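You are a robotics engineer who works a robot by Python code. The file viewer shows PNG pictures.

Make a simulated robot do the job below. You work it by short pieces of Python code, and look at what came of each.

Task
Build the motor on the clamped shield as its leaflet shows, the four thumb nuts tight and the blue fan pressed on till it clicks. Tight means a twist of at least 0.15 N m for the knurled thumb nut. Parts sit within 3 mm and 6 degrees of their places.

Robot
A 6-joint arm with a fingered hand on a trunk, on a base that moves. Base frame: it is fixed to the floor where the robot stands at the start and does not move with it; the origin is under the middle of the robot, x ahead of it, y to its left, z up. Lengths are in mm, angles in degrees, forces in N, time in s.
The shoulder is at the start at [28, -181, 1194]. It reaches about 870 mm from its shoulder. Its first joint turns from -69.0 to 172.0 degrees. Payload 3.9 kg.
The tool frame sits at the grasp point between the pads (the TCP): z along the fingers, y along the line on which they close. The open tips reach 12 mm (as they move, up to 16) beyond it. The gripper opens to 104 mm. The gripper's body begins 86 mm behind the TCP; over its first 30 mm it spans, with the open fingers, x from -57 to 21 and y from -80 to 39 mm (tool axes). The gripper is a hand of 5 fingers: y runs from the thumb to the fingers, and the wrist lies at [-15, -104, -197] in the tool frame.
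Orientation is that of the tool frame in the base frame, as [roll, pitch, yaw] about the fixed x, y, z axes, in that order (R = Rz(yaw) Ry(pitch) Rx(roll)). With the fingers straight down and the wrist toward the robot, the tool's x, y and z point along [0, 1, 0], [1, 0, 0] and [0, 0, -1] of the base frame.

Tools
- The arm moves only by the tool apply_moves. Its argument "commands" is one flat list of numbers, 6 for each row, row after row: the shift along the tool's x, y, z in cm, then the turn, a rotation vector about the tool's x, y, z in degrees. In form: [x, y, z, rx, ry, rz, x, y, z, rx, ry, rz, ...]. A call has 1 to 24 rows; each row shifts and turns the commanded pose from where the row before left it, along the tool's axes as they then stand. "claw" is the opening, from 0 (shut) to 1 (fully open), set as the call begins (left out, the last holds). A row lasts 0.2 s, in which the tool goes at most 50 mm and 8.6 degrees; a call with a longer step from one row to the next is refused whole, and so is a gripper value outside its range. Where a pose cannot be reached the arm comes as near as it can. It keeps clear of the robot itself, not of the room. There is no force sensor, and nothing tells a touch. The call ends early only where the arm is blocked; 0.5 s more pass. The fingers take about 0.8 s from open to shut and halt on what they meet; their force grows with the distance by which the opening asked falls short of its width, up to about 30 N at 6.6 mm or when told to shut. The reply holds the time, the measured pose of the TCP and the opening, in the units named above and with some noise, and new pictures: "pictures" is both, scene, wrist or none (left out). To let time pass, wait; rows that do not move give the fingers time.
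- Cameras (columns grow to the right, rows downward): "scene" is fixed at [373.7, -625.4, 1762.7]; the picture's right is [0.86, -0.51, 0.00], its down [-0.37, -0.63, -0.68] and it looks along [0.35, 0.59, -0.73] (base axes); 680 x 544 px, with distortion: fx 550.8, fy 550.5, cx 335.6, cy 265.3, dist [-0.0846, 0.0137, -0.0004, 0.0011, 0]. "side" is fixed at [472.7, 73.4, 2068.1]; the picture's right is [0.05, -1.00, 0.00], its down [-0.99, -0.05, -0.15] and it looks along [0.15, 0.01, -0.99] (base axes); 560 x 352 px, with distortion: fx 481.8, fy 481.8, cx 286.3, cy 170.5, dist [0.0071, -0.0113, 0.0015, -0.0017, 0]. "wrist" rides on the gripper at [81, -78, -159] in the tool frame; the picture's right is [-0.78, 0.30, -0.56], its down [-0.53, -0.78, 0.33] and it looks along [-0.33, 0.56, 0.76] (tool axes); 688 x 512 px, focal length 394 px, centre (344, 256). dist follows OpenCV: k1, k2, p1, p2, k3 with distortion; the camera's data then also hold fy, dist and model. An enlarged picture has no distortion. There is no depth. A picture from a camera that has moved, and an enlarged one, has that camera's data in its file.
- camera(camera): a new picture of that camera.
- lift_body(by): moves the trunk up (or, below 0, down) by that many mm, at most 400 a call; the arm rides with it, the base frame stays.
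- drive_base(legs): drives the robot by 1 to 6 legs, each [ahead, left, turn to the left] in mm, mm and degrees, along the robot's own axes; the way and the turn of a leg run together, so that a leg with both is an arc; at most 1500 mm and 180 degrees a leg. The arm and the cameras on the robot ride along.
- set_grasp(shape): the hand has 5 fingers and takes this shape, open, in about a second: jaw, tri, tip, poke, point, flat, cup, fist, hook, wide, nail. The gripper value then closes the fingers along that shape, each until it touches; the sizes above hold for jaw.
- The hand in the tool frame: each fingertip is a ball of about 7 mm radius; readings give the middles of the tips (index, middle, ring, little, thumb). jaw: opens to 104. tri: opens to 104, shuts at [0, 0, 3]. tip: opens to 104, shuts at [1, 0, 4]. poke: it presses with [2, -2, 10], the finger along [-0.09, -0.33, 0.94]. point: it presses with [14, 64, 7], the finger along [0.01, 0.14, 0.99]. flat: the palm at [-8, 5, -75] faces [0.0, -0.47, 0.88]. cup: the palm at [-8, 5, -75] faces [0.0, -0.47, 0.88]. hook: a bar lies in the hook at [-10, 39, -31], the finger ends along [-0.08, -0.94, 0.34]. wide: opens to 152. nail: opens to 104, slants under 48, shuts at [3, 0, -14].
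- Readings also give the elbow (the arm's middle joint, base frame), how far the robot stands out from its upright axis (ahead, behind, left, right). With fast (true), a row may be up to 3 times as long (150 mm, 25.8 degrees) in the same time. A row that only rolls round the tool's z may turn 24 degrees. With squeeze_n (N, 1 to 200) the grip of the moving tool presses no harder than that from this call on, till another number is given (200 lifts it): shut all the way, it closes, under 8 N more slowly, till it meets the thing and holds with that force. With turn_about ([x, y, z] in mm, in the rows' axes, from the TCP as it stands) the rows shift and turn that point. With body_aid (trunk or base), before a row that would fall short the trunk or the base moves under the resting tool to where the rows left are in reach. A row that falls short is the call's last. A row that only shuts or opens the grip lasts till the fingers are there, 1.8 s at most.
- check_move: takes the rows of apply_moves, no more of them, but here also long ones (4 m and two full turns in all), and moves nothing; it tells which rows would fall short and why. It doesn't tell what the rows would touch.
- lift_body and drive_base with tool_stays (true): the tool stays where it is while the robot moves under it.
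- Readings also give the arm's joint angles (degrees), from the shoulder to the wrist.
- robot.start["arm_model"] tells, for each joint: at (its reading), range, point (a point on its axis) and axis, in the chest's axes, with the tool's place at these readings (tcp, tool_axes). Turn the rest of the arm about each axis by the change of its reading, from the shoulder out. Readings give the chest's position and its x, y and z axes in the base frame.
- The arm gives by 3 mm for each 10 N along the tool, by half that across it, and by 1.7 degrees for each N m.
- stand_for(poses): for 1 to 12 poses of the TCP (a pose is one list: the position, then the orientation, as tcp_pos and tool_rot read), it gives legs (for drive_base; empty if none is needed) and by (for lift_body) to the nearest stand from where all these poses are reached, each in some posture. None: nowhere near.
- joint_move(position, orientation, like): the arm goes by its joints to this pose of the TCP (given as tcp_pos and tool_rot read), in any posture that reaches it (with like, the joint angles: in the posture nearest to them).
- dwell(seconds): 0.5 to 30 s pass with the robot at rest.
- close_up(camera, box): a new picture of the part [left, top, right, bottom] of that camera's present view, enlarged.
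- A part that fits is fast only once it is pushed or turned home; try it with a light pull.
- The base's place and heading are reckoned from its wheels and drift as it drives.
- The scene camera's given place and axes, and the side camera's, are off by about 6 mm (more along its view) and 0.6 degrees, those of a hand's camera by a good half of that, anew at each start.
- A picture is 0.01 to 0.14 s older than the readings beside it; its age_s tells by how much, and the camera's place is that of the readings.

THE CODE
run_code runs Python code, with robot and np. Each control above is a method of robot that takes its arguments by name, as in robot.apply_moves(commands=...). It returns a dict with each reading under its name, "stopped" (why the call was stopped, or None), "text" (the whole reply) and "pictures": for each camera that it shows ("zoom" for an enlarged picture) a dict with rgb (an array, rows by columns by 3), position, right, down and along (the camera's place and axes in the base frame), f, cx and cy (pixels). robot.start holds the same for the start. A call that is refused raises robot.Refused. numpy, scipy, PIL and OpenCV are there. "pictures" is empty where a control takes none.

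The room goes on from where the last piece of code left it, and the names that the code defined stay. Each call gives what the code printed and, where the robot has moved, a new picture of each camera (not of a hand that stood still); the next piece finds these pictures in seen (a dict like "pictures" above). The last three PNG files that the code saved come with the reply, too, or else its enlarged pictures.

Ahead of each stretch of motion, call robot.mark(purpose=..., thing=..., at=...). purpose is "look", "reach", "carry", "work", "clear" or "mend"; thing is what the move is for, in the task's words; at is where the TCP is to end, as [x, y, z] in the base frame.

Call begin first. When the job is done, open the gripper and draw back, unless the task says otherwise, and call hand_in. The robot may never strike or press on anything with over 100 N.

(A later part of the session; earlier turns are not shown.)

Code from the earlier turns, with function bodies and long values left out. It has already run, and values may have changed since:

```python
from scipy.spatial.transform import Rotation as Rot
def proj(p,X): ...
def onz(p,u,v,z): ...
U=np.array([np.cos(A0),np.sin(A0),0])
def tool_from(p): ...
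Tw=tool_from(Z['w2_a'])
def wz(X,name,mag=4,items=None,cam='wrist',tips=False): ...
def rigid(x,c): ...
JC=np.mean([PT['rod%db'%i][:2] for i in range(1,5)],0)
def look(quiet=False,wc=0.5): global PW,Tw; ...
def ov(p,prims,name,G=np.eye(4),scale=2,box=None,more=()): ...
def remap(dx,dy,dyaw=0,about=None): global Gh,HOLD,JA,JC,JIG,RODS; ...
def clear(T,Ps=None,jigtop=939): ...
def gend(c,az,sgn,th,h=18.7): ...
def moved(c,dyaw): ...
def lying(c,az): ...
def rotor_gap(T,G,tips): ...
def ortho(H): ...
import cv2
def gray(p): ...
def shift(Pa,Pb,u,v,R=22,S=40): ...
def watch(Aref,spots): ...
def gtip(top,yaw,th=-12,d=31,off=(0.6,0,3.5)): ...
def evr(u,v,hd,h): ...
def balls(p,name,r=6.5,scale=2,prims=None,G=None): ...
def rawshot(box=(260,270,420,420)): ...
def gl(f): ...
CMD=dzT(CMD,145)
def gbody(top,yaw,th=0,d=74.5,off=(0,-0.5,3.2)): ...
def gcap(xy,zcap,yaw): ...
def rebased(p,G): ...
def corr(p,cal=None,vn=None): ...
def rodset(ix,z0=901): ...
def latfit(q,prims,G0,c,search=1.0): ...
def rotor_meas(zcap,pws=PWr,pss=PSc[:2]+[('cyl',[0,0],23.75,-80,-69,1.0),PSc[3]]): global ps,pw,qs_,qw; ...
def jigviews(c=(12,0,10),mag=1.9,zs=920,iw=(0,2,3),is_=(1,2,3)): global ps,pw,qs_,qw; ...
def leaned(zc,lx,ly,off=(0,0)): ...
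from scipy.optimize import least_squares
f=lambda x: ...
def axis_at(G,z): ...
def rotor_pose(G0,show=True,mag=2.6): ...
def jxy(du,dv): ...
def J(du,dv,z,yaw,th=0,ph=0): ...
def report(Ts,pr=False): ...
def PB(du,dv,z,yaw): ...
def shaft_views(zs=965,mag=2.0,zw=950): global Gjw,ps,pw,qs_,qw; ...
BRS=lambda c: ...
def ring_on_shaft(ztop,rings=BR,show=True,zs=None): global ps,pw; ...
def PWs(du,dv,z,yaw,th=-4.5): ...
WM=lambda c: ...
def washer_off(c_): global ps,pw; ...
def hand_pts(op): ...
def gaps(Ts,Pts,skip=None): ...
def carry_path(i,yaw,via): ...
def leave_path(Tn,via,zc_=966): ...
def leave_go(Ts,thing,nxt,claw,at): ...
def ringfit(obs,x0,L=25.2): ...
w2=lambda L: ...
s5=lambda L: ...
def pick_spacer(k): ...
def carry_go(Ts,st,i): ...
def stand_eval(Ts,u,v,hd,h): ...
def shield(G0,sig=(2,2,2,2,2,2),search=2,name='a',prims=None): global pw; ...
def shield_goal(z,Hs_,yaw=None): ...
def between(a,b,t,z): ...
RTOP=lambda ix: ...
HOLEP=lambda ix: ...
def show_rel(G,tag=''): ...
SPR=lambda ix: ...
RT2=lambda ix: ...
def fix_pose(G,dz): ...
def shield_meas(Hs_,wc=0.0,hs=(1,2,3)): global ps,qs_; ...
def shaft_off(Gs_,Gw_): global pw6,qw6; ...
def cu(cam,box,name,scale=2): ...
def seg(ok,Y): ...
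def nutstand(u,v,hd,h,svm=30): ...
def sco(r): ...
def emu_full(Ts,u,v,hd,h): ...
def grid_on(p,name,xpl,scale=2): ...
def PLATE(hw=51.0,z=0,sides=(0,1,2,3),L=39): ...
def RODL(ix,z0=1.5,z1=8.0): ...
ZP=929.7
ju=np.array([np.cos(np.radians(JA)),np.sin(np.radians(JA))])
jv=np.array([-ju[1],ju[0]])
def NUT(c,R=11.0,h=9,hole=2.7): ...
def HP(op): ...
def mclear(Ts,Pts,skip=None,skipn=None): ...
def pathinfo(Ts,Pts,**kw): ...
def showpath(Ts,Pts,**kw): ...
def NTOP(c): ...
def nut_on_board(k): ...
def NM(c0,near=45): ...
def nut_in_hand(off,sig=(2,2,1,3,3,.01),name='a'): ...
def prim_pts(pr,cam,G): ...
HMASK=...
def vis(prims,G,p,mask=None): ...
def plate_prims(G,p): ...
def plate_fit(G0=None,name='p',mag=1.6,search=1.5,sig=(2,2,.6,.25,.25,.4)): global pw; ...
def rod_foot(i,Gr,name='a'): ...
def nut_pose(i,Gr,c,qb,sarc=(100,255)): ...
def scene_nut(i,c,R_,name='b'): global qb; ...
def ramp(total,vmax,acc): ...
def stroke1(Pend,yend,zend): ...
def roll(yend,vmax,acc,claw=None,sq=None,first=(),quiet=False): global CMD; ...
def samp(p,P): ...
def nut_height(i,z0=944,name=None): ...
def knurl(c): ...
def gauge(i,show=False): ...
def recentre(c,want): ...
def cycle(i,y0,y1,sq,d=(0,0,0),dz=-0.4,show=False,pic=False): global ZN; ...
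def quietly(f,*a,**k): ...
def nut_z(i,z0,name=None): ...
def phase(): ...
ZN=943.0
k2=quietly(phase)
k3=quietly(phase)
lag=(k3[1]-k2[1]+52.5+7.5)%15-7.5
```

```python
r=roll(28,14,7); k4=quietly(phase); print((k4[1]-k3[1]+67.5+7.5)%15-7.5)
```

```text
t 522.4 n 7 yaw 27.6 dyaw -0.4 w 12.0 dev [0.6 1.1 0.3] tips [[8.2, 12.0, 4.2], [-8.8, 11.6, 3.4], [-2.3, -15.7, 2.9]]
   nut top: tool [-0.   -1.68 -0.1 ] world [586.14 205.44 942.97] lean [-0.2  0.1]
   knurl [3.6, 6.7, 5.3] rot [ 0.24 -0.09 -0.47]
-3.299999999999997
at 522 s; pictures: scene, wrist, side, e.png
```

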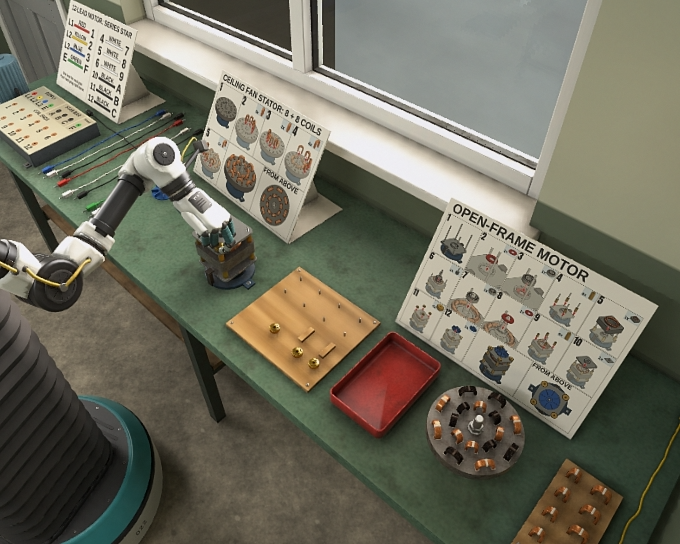

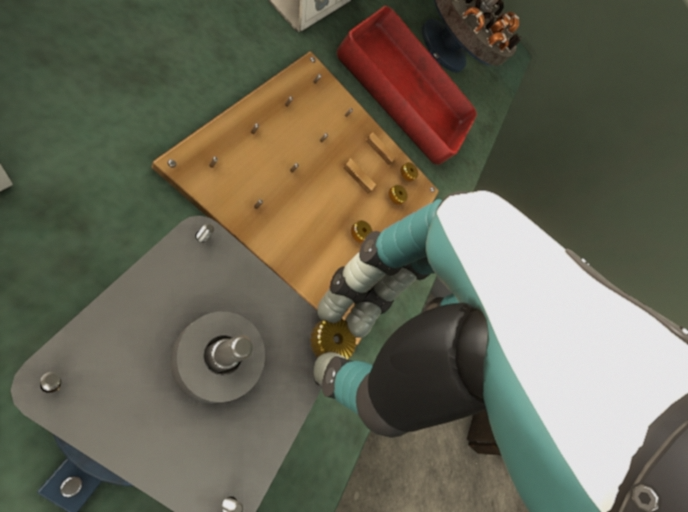

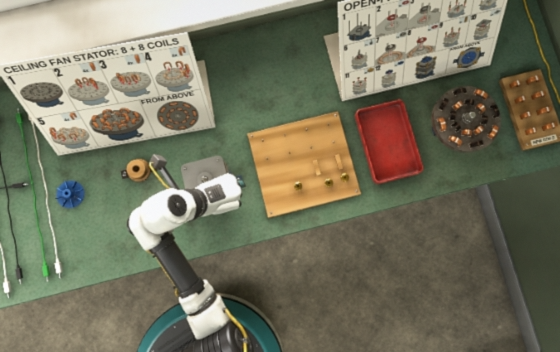

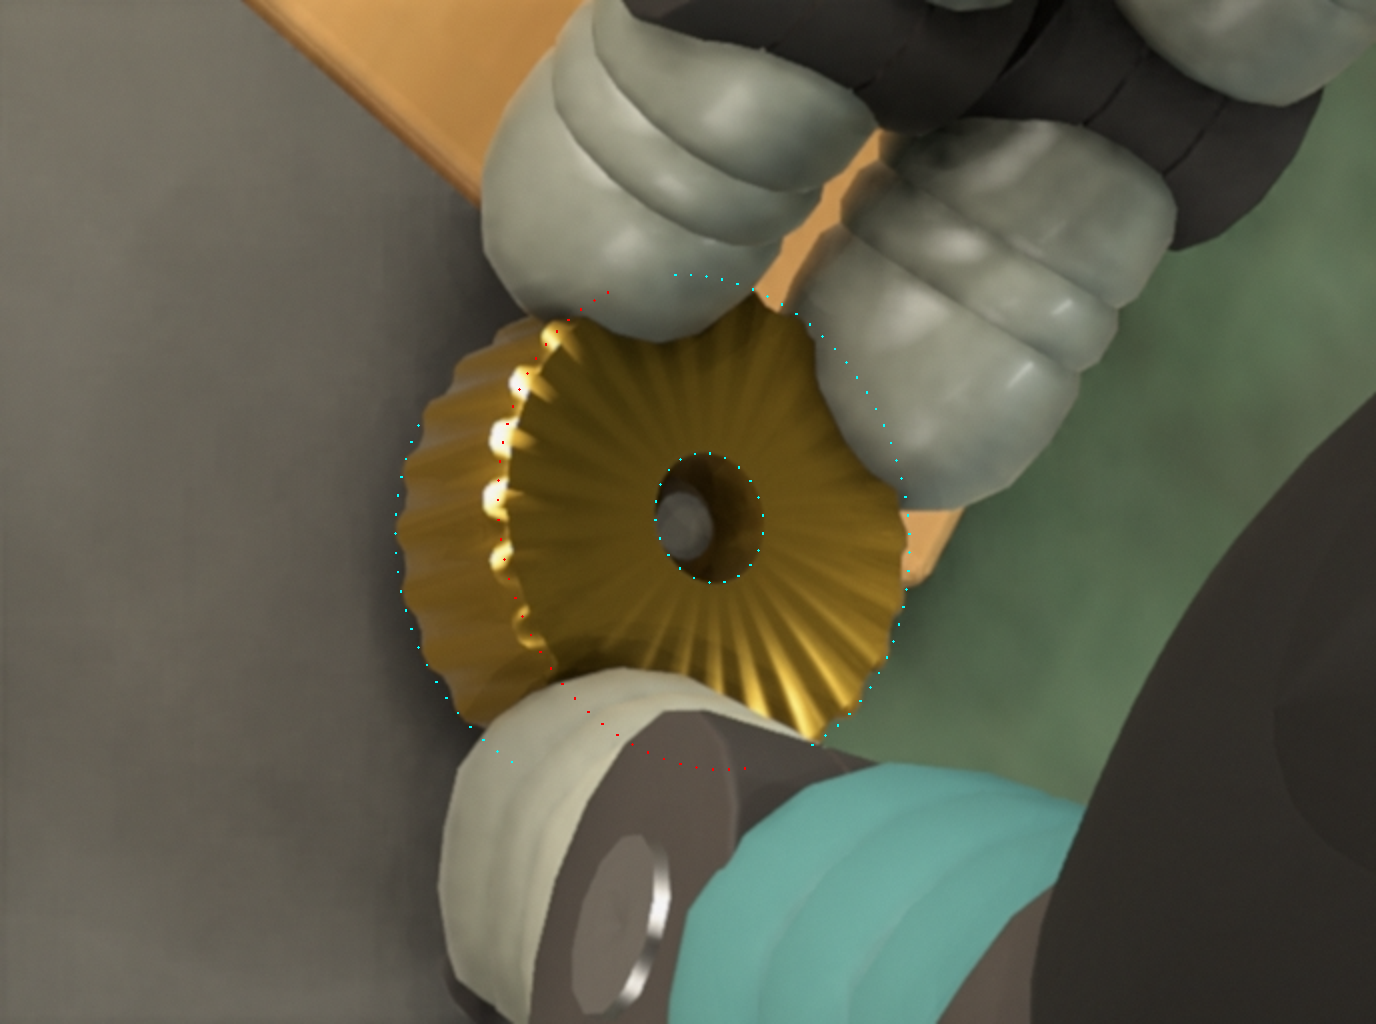

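```python
def snap(n=3):
    look(True,wc=0); ps_=[robot.camera(camera='wrist')['pictures']['wrist']['rgb'].astype(np.float32) for _ in range(n)]
    return dict(PW,rgb=np.mean(ps_,0),T=Tw.copy())
def spring(A,B):
    """how the hand moved from picture A to picture B (world shift at the TCP, world turn)"""
    q=corr(A); ga,gb=[cv2.cvtColor(np.clip(x['rgb'],0,255).astype(np.uint8),cv2.COLOR_RGB2GRAY) for x in (A,B)]
    gb=np.clip(gb*(ga.mean()/gb.mean()),0,255).astype(np.uint8)
    m=np.full(ga.shape,255,np.uint8); cv2.fillPoly(m,[HMASK.astype(np.int32)],0); m=cv2.erode(m,np.ones((41,41),np.uint8))
    u0=cv2.goodFeaturesToTrack(ga,400,0.004,7,mask=m).reshape(-1,2); u1,st,_=cv2.calcOpticalFlowPyrLK(ga,gb,u0,None,winSize=(17,17),maxLevel=3); ok=st.ravel()>0; u0,u1=u0[ok],u1[ok]
    P=[];K=[]
    for k,(a,b) in enumerate(u0):
        X=onz(q,a,b,ZP+3); d=X[:2]-JC
        if max(abs(d@ju),abs(d@jv))>56:
            X=onz(q,a,b,807); d=X[:2]-JC
            if X[:2]@U[:2]<505 or X[:2]@U[:2]>830 or any(max(abs((onz(q,a,b,z)[:2]-JC)@ju),abs((onz(q,a,b,z)[:2]-JC)@jv))<60 for z in (840,870,900)): continue
        P.append(X); K.append(k)
    P=np.array(P); u1=u1[K]; c0=A['T'][:3,3]
    def f(x):
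        Gi=np.linalg.inv(rigid(x,c0)); return (proj(q,P@Gi[:3,:3].T+Gi[:3,3])-u1).ravel()
    so=least_squares(f,np.zeros(6),loss='cauchy',f_scale=0.15); e=f(so.x); sd=np.sqrt(np.diag(np.linalg.inv(so.jac.T@so.jac)))*1.5*np.median(np.abs(e))
    print('   spring',so.x.round(3),'sd',sd.round(3),'n',len(P),'on plate',int((P[:,2]>900).sum()),'mad',np.median(np.abs(e)).round(3),'-> twist',round(-so.x[5]/1.7,3),'Nm'); return so.x
A_=snap(); r=roll(28,9,6,claw=0.25,first=[(0,0,0)]); B_=snap(); x=spring(A_,B_); k5=quietly(phase)
```

```text
t 523.8 n 1 yaw 27.7 dyaw -0.3 w 27.7 dev [-0.   0.5  0.4] tips [[8.0, 19.8, 4.0], [-8.8, 19.6, 4.3], [0.2, -21.4, 3.1]]
   spring [-0.15 -1.9  -0.11  0.07  0.08  0.09] sd [0.03 0.02 0.08 0.01 0.02 0.01] n 215 on plate 62 mad 0.147 -> twist -0.051 Nm
   nut top: tool [ 0.85 -3.04 -0.05] world [585.56 205.66 942.85] lean [-0.8 -1. ]
   knurl [4.6, 4.7, 4.6] rot [ 0.27 -0.08 -0.35]
at 524 s; pictures: scene, wrist, side, e.png
```

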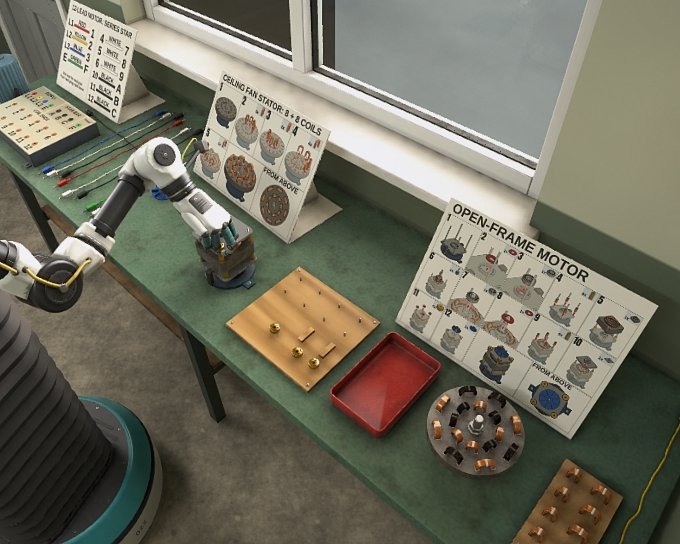

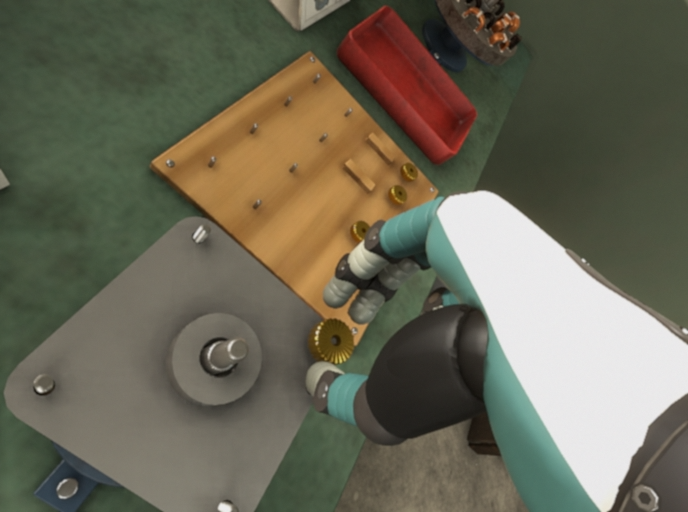

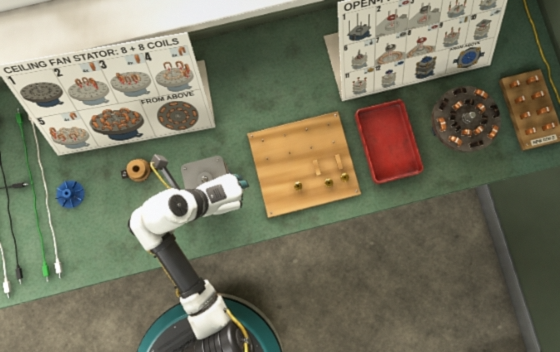

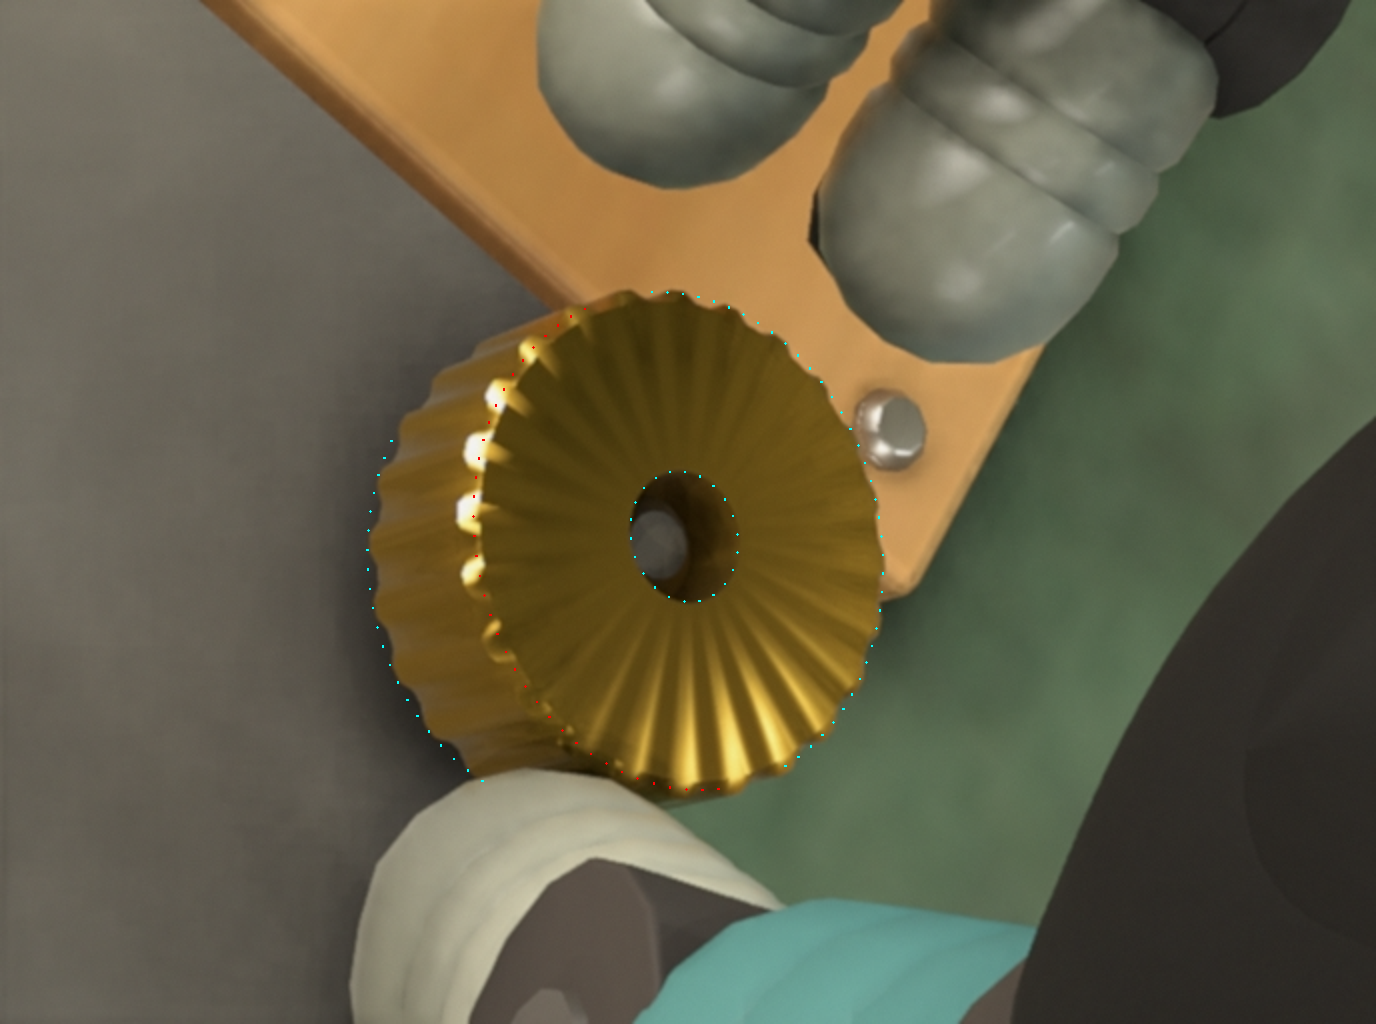

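```python
r=roll(208,22,9); print(nut_z(2,ZN-0.3),nut_height(2,ZN-0.3)); ZN=942.7
k0=quietly(phase)
```

```text
t 526.6 n 11 yaw 208.0 dyaw -0.0 w 27.7 dev [0.5 1.5 0.4] tips [[8.0, 19.8, 4.0], [-8.8, 19.6, 4.3], [0.2, -21.4, 3.1]]
[942.74, 942.58, 942.27] (np.float64(943.16), np.float64(-0.44))
   nut top: tool [-0.12 -1.06  0.2 ] world [586.11 203.19 942.38] lean [0.4 1. ]
   knurl [4.3, 5.2, 4.9] rot [0.43 0.38 0.03]
at 527 s; pictures: scene, wrist, side, e.png
```

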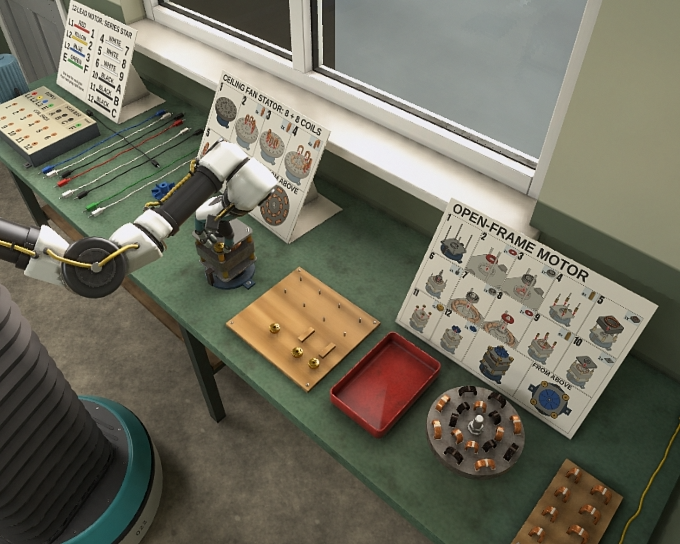

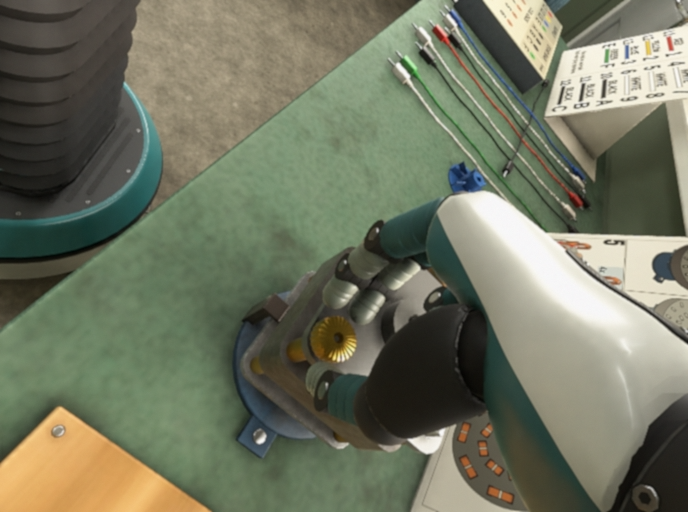

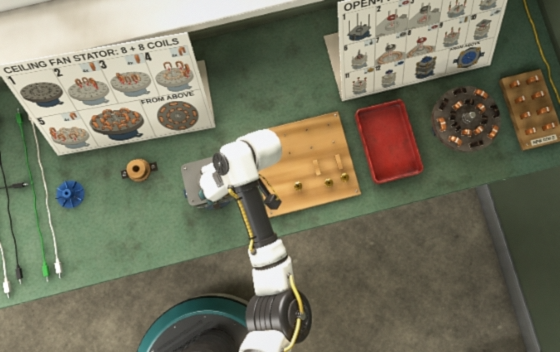

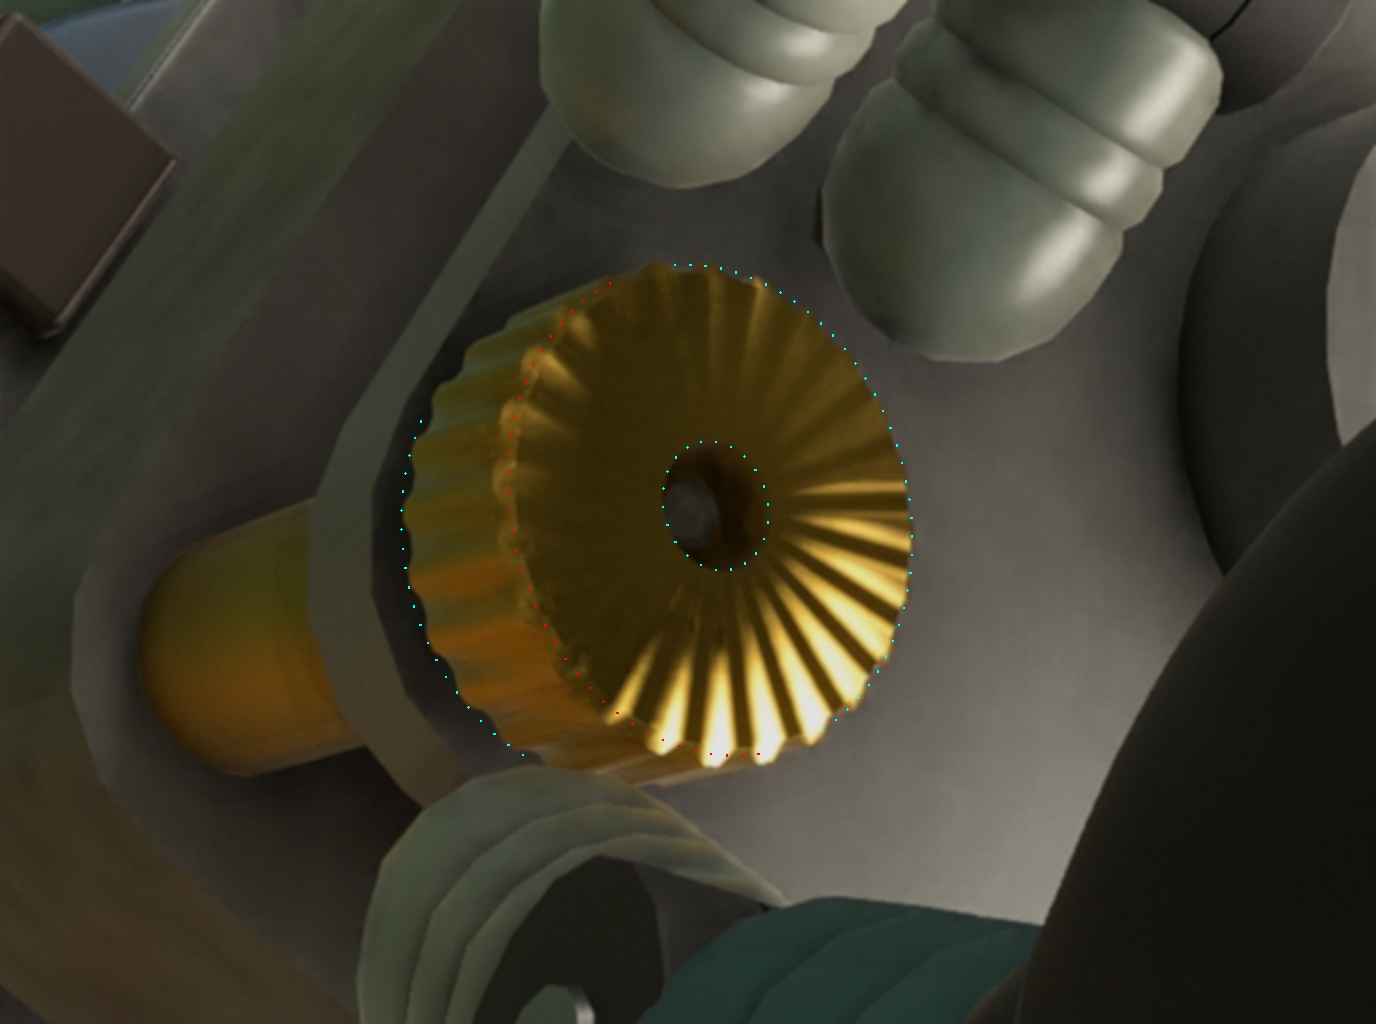

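```python
B_=snap()
r=roll(208-22.5,7,5,claw=0,sq=200,first=[(0,0,-0.5),(0,0,0)]); k1=quietly(phase); A_=snap()
```

```text
t 529.2 n 7 yaw 185.7 dyaw 0.2 w 12.5 dev [-0.7 -0.7  0.1] tips [[9.5, 12.1, 2.9], [-12.1, 11.7, 2.5], [-4.8, -13.9, 1.8]]
   nut top: tool [-1.8   0.53 -0.37] world [585.9  203.69 942.3 ] lean [1.8 0.7]
   knurl [2.5, 3.7, 12.4] rot [0.19 0.39 0.19]
at 529 s; pictures: scene, wrist, side, e.png
```

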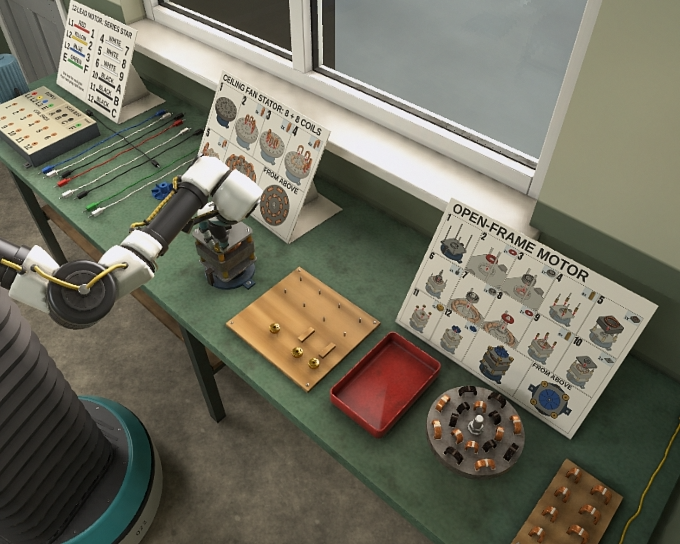

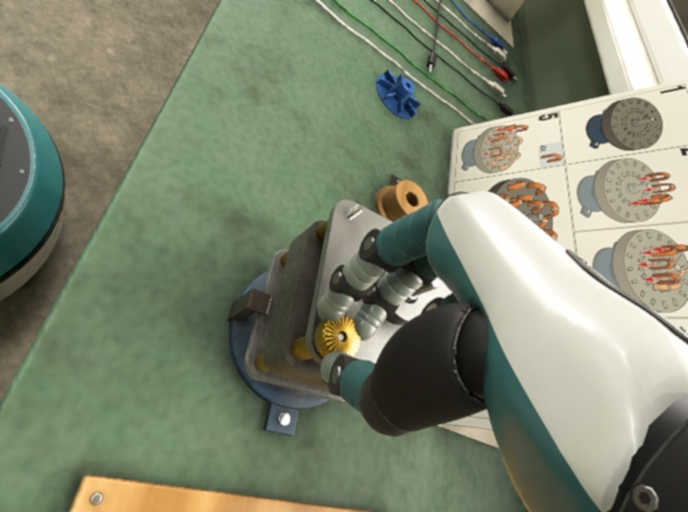

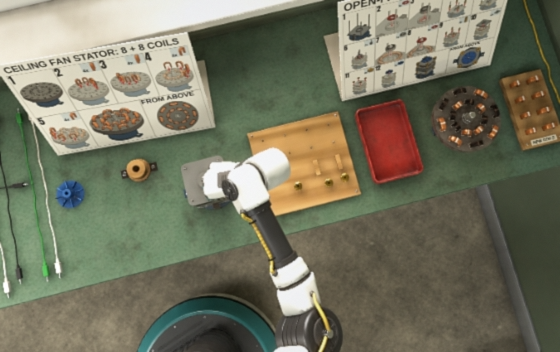

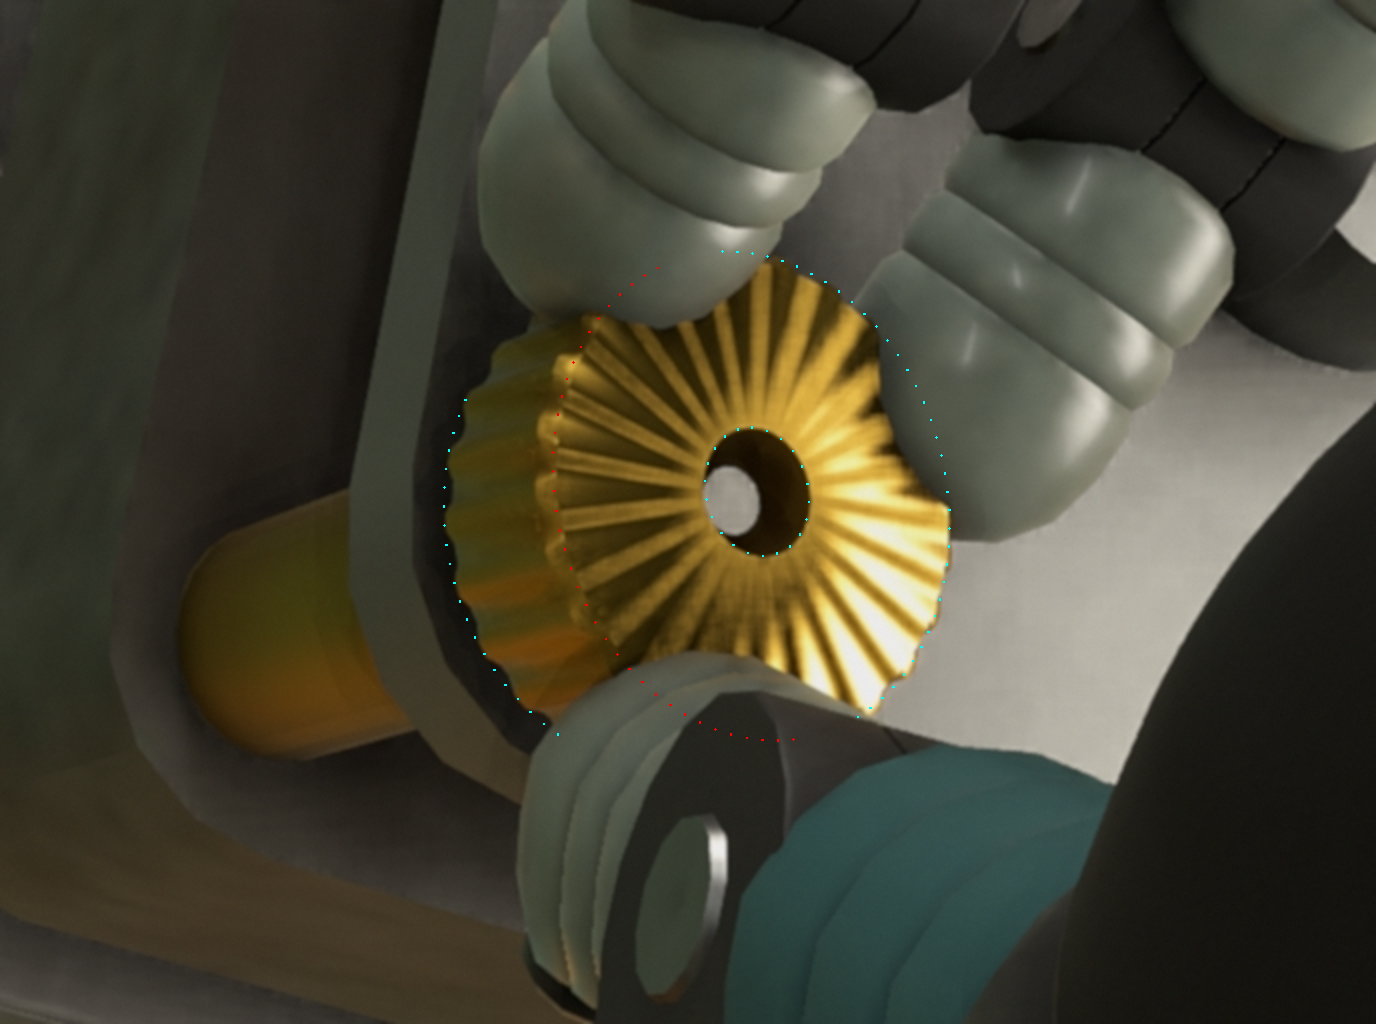

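```python
r=roll(208-40,7,5); k2=quietly(phase); A_=snap()
def readyaw(n=8):
    v=[]
    for _ in range(n):
        p=dict(robot.camera(camera='wrist')['pictures']['wrist']); p['cam']='wrist'; T=tool_from(p); v.append(np.r_[T[:3,3]-CMD[:3,3],np.degrees(Rot.from_matrix(T[:3,:3]@CMD[:3,:3].T).as_rotvec())])
    v=np.array(v); print('   mean dev',v.mean(0).round(2),'sd',v.std(0).round(2)); return v.mean(0)
ya=readyaw()
```

```text
t 530.2 n 4 yaw 168.3 dyaw 0.3 w 12.2 dev [-1.3 -0.3  0.1] tips [[8.3, 12.4, 2.6], [-12.1, 11.7, 2.5], [-3.7, -13.6, 2.3]]
   nut top: tool [-1.73  0.73 -0.34] world [585.69 202.95 941.84] lean [2.4 0.8]
   knurl [13.6, 0.6, 8.9] rot [0.41 0.32 0.34]
   mean dev [-3.   -1.73 -0.48  0.34  0.33  0.39] sd [0. 0. 0. 0. 0. 0.]
at 530 s; pictures: scene, wrist, side, e.png
```

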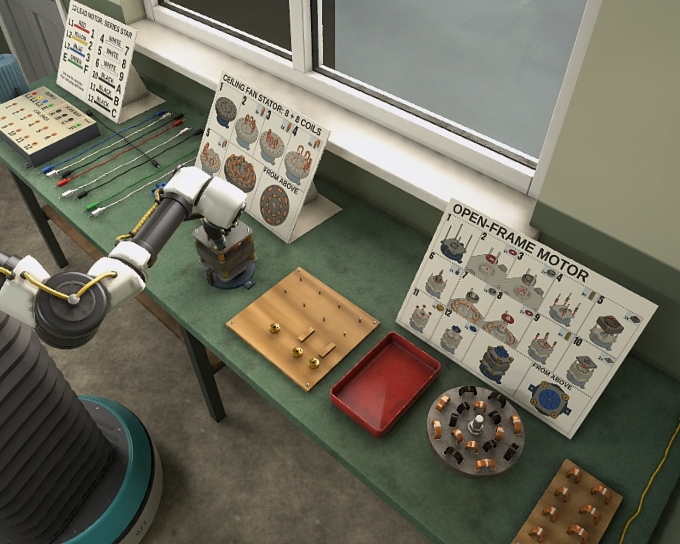

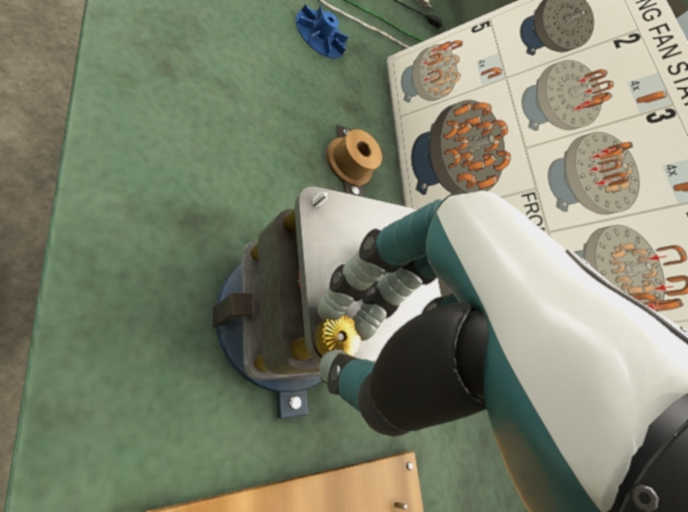

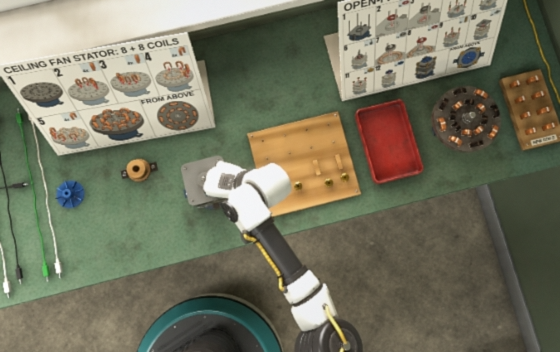

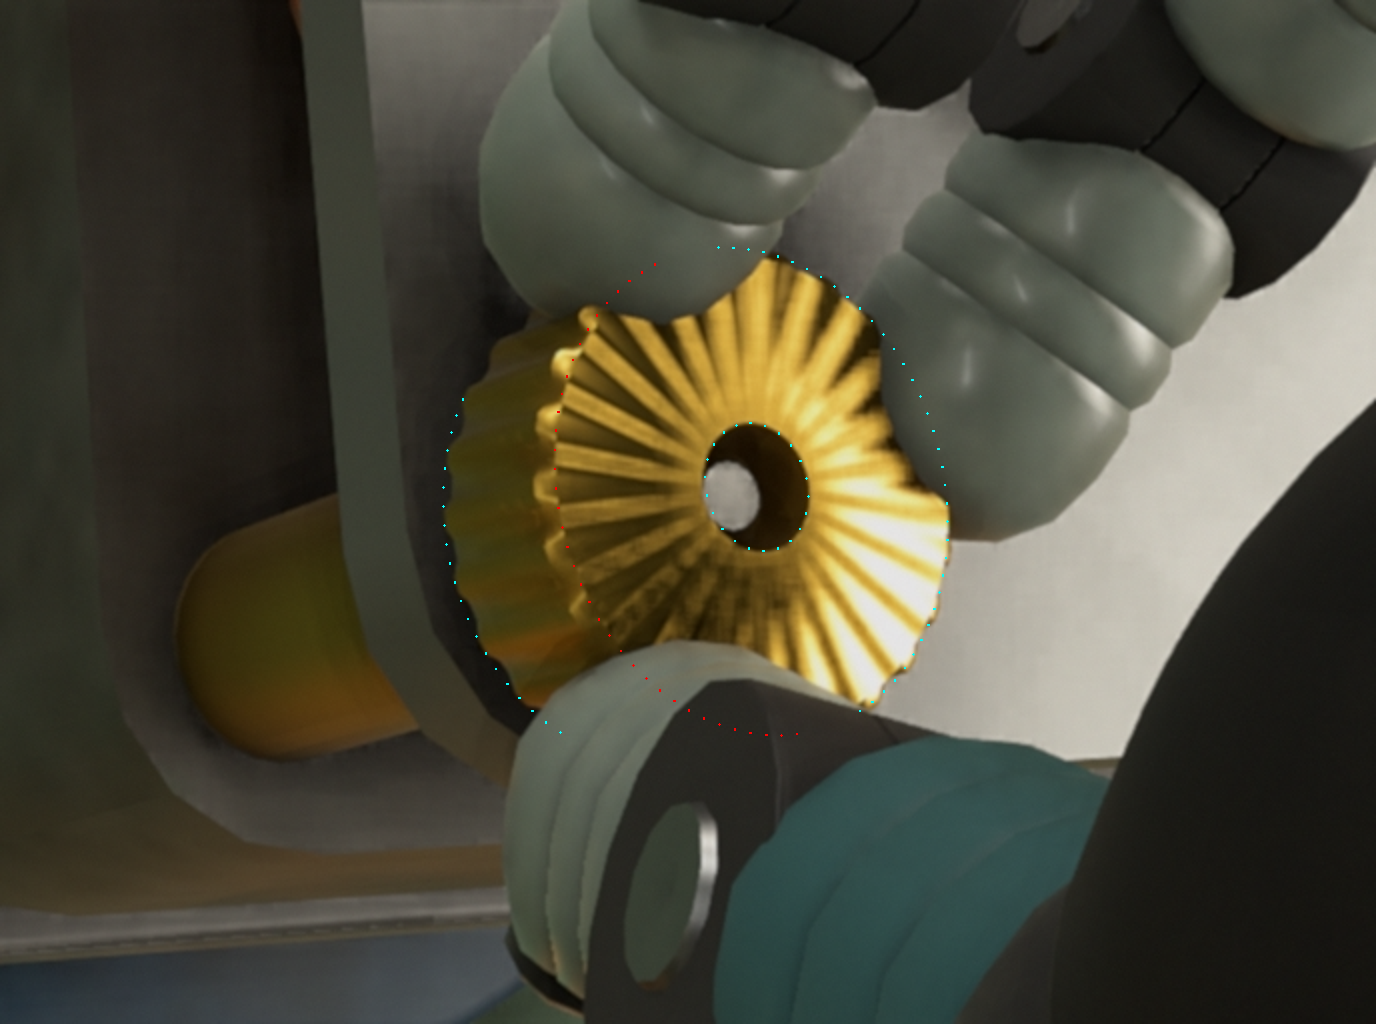

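```python
r=roll(168-22.5,8,5); k3=quietly(phase); ya=readyaw(1)
```

```text
t 531.4 n 4 yaw 145.9 dyaw 0.4 w 11.9 dev [-1.6  0.6  0.5] tips [[5.5, 13.6, 4.5], [-12.1, 11.7, 2.5], [-2.6, -14.2, 0.6]]
   nut top: tool [-0.61  0.14 -0.29] world [584.88 203.88 942.92] lean [ 2.2 -0.5]
   knurl [6.3, 11.1, 3.8] rot [0.75 0.02 0.37]
   mean dev [-2.41  0.42  1.38  0.78  0.05  0.34] sd [0. 0. 0. 0. 0. 0.]
at 531 s; pictures: scene, wrist, side, e.png
```

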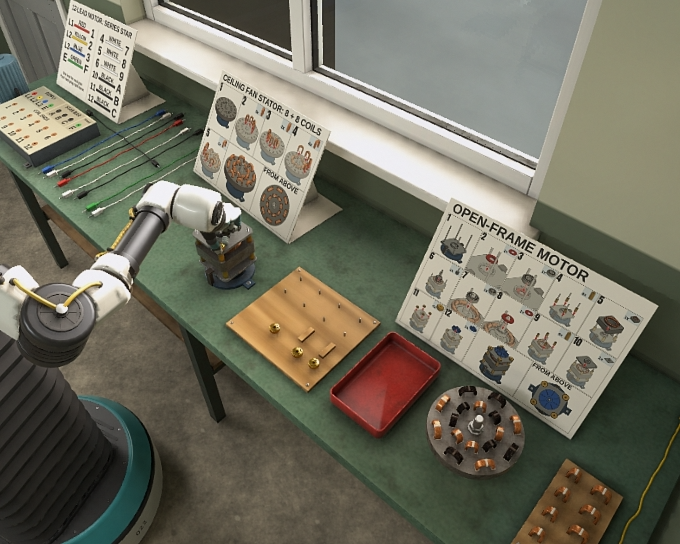

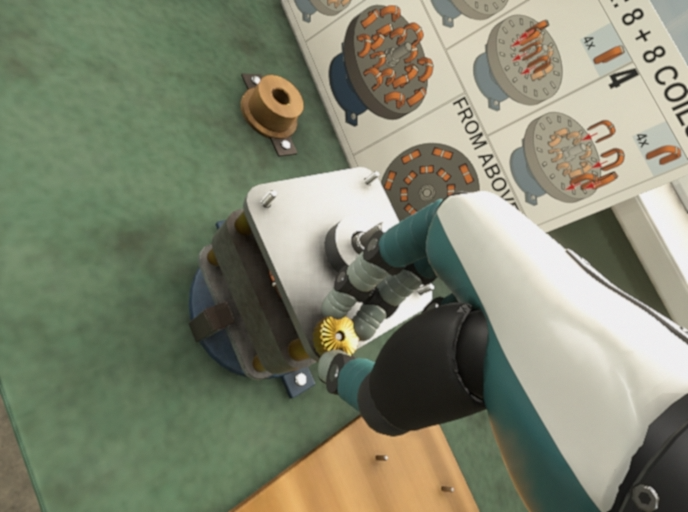

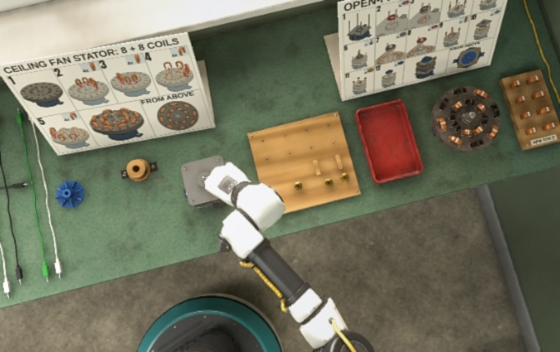

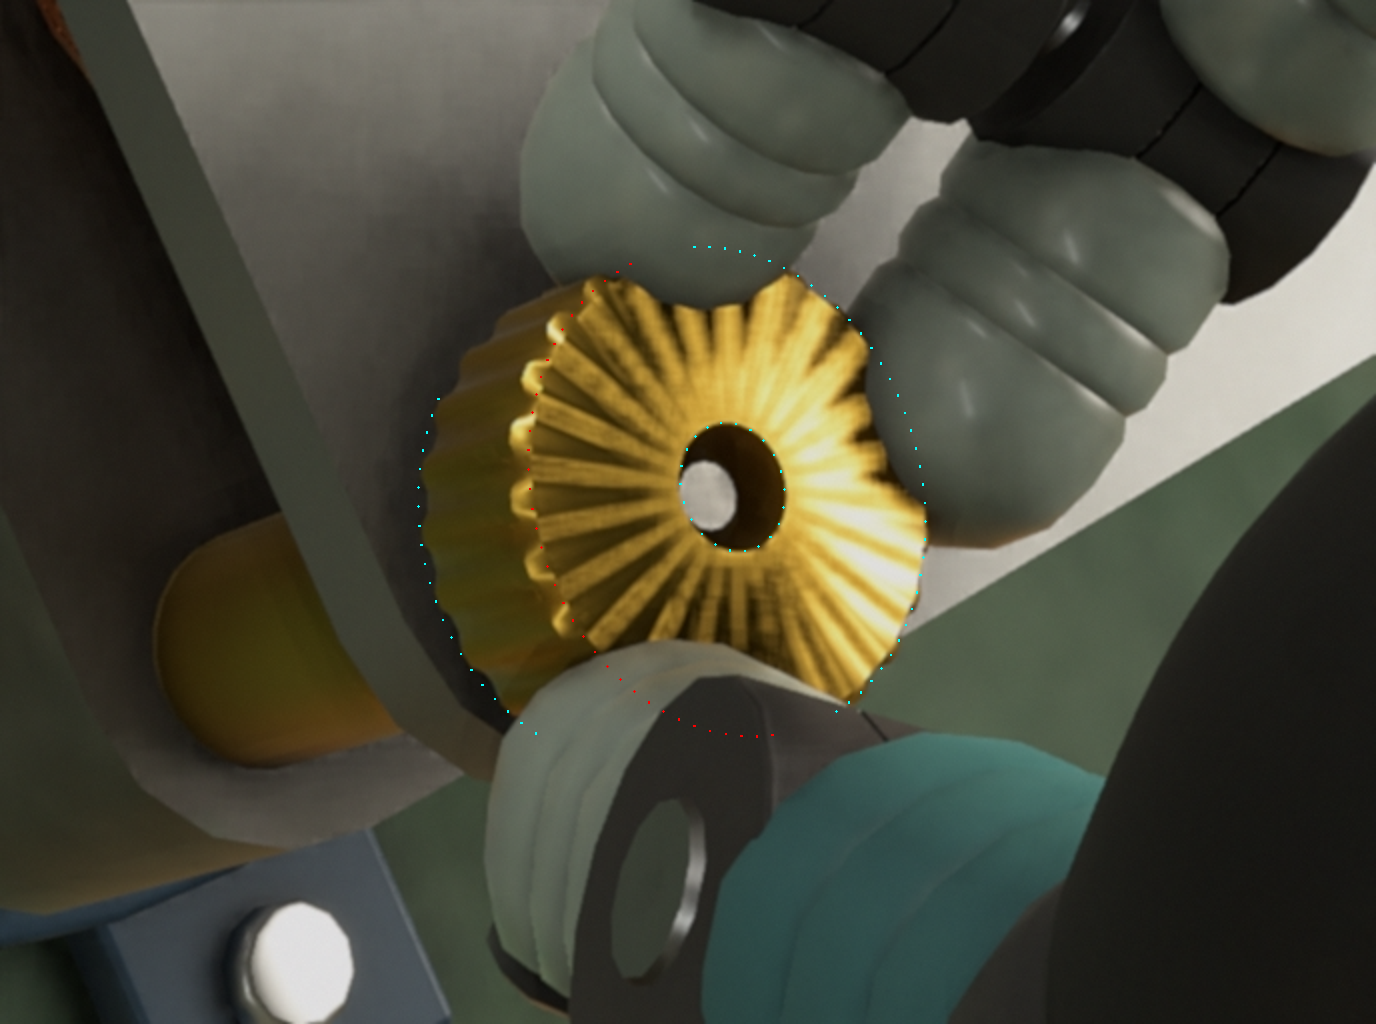

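```python
r=roll(145.5-22.5,8,5); k4=quietly(phase); ya=readyaw(1); A_=snap()
```

```text
t 532.6 n 4 yaw 122.6 dyaw -0.4 w 10.4 dev [ 0.4 -5.   0.5] tips [[0.6, 16.4, 3.9], [-10.0, -2.0, -4.5], [-1.7, -11.3, 2.3]]
   nut top: tool [ 1.95 -2.28 -0.5 ] world [583.75 198.89 942.78] lean [-1.3 -0.3]
   knurl [7.3, 5.6, 3.8] rot [ 0.06 -0.12 -0.39]
   mean dev [-0.13 -5.02  0.69  0.07 -0.16 -0.37] sd [0. 0. 0. 0. 0. 0.]
at 533 s; pictures: scene, wrist, side, e.png
```

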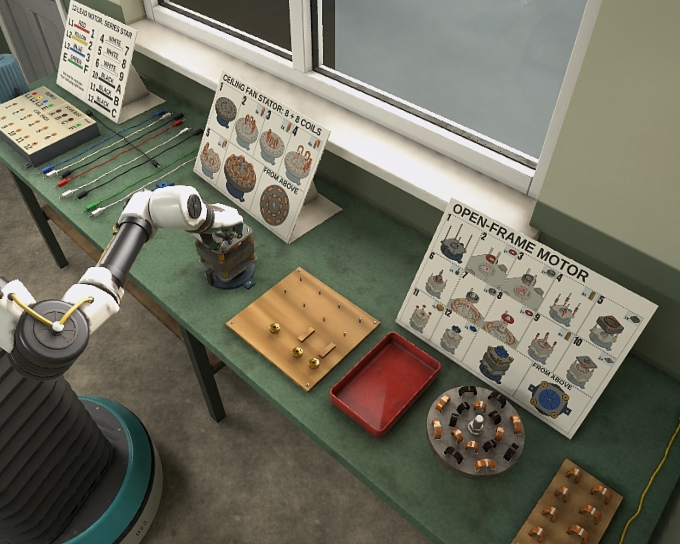

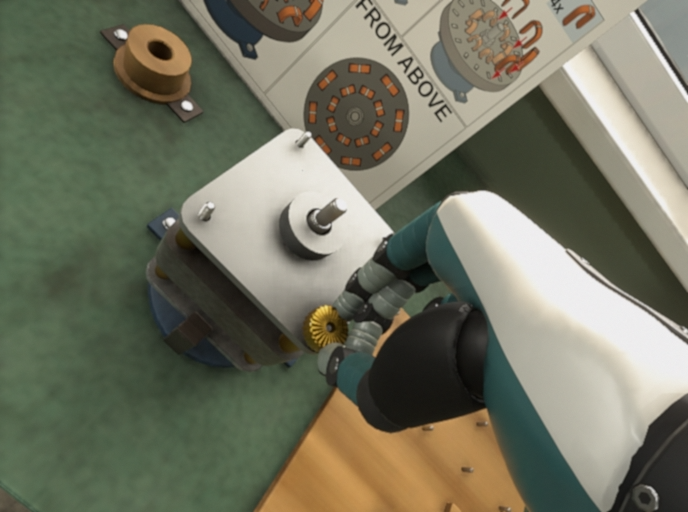

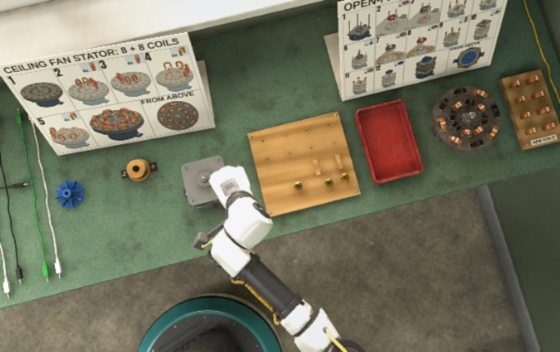

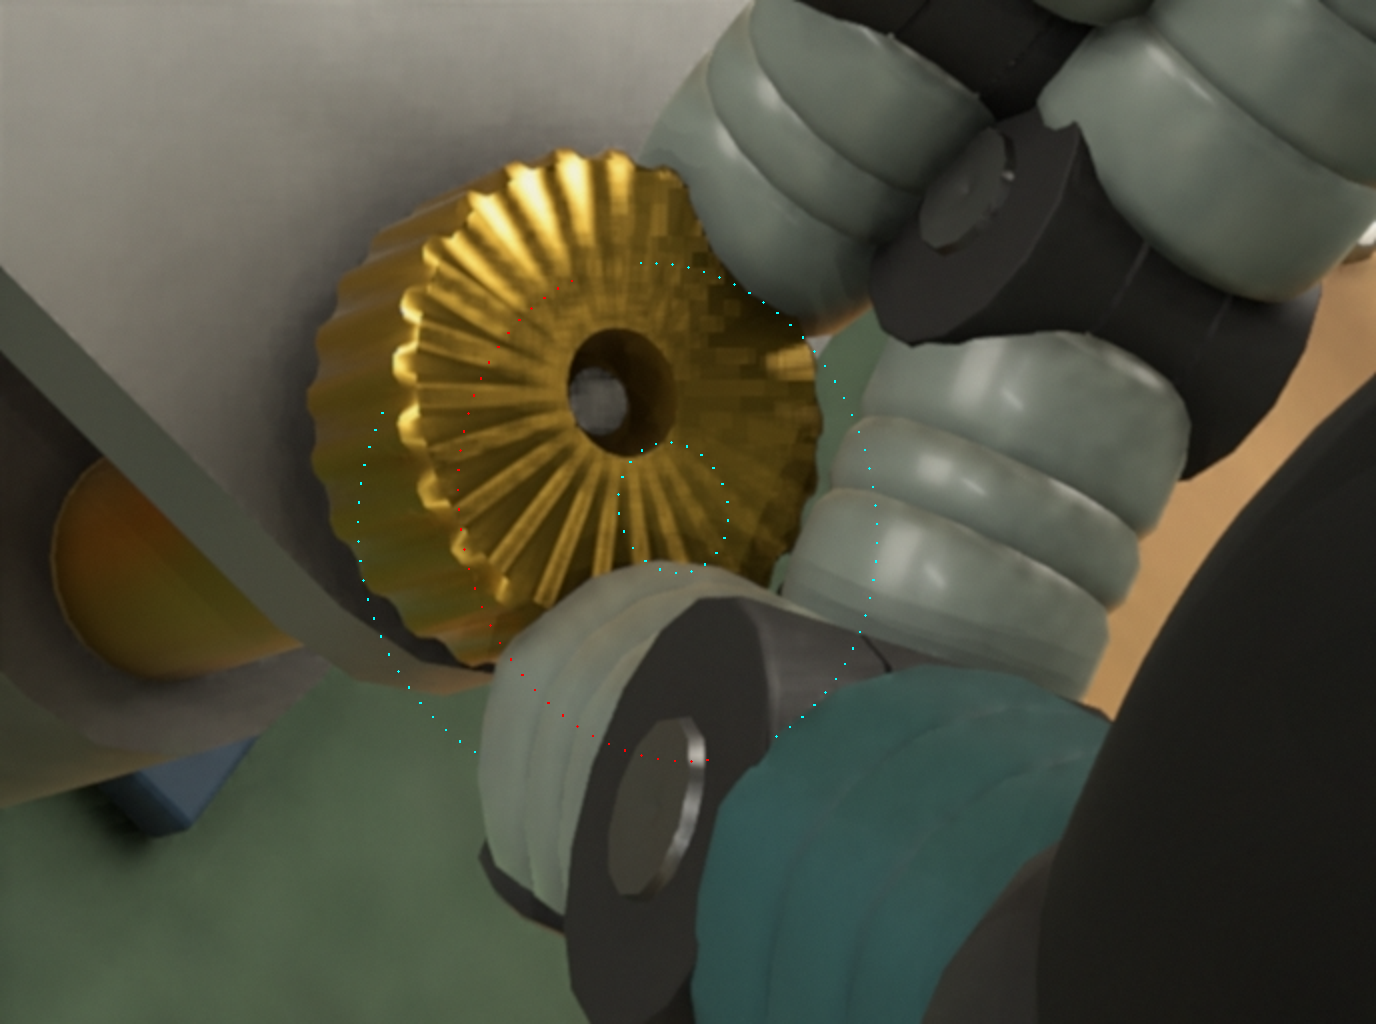

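```python
r=roll(123,9,6,claw=0.27,first=[(0,0,0)]); k5=quietly(phase); B_=snap(); print(nut_z(2,942.5)); pb=wz([*RODS[2],945],'b',6,cam='scene'); q=rebased(pb,np.eye(4)); uv=proj(corr(q),[*RODS[2],942]); ov(q,NUT(np.r_[RODS[2]+[-.4,.1],942.6],R=10.6,h=8.8),'b',scale=5,box=(uv[0]-110,uv[1]-90,uv[0]+110,uv[1]+70))
```

```text
t 534.0 n 1 yaw 122.8 dyaw -0.2 w 29.8 dev [-0.1  0.3  0.9] tips [[7.5, 20.9, 3.6], [-9.0, 22.3, 4.2], [0.1, -21.4, 3.0]]
   nut top: tool [ 0.99 -1.57 -0.21] world [584.63 203.67 942.52] lean [ 2.6 -0.3]
   knurl [9.5, 9.4, 12.7] rot [ 0.43  0.11 -0.27]
[942.52, 942.5, 942.33]
at 534 s; pictures: scene, wrist, side, e.png, b.png
```

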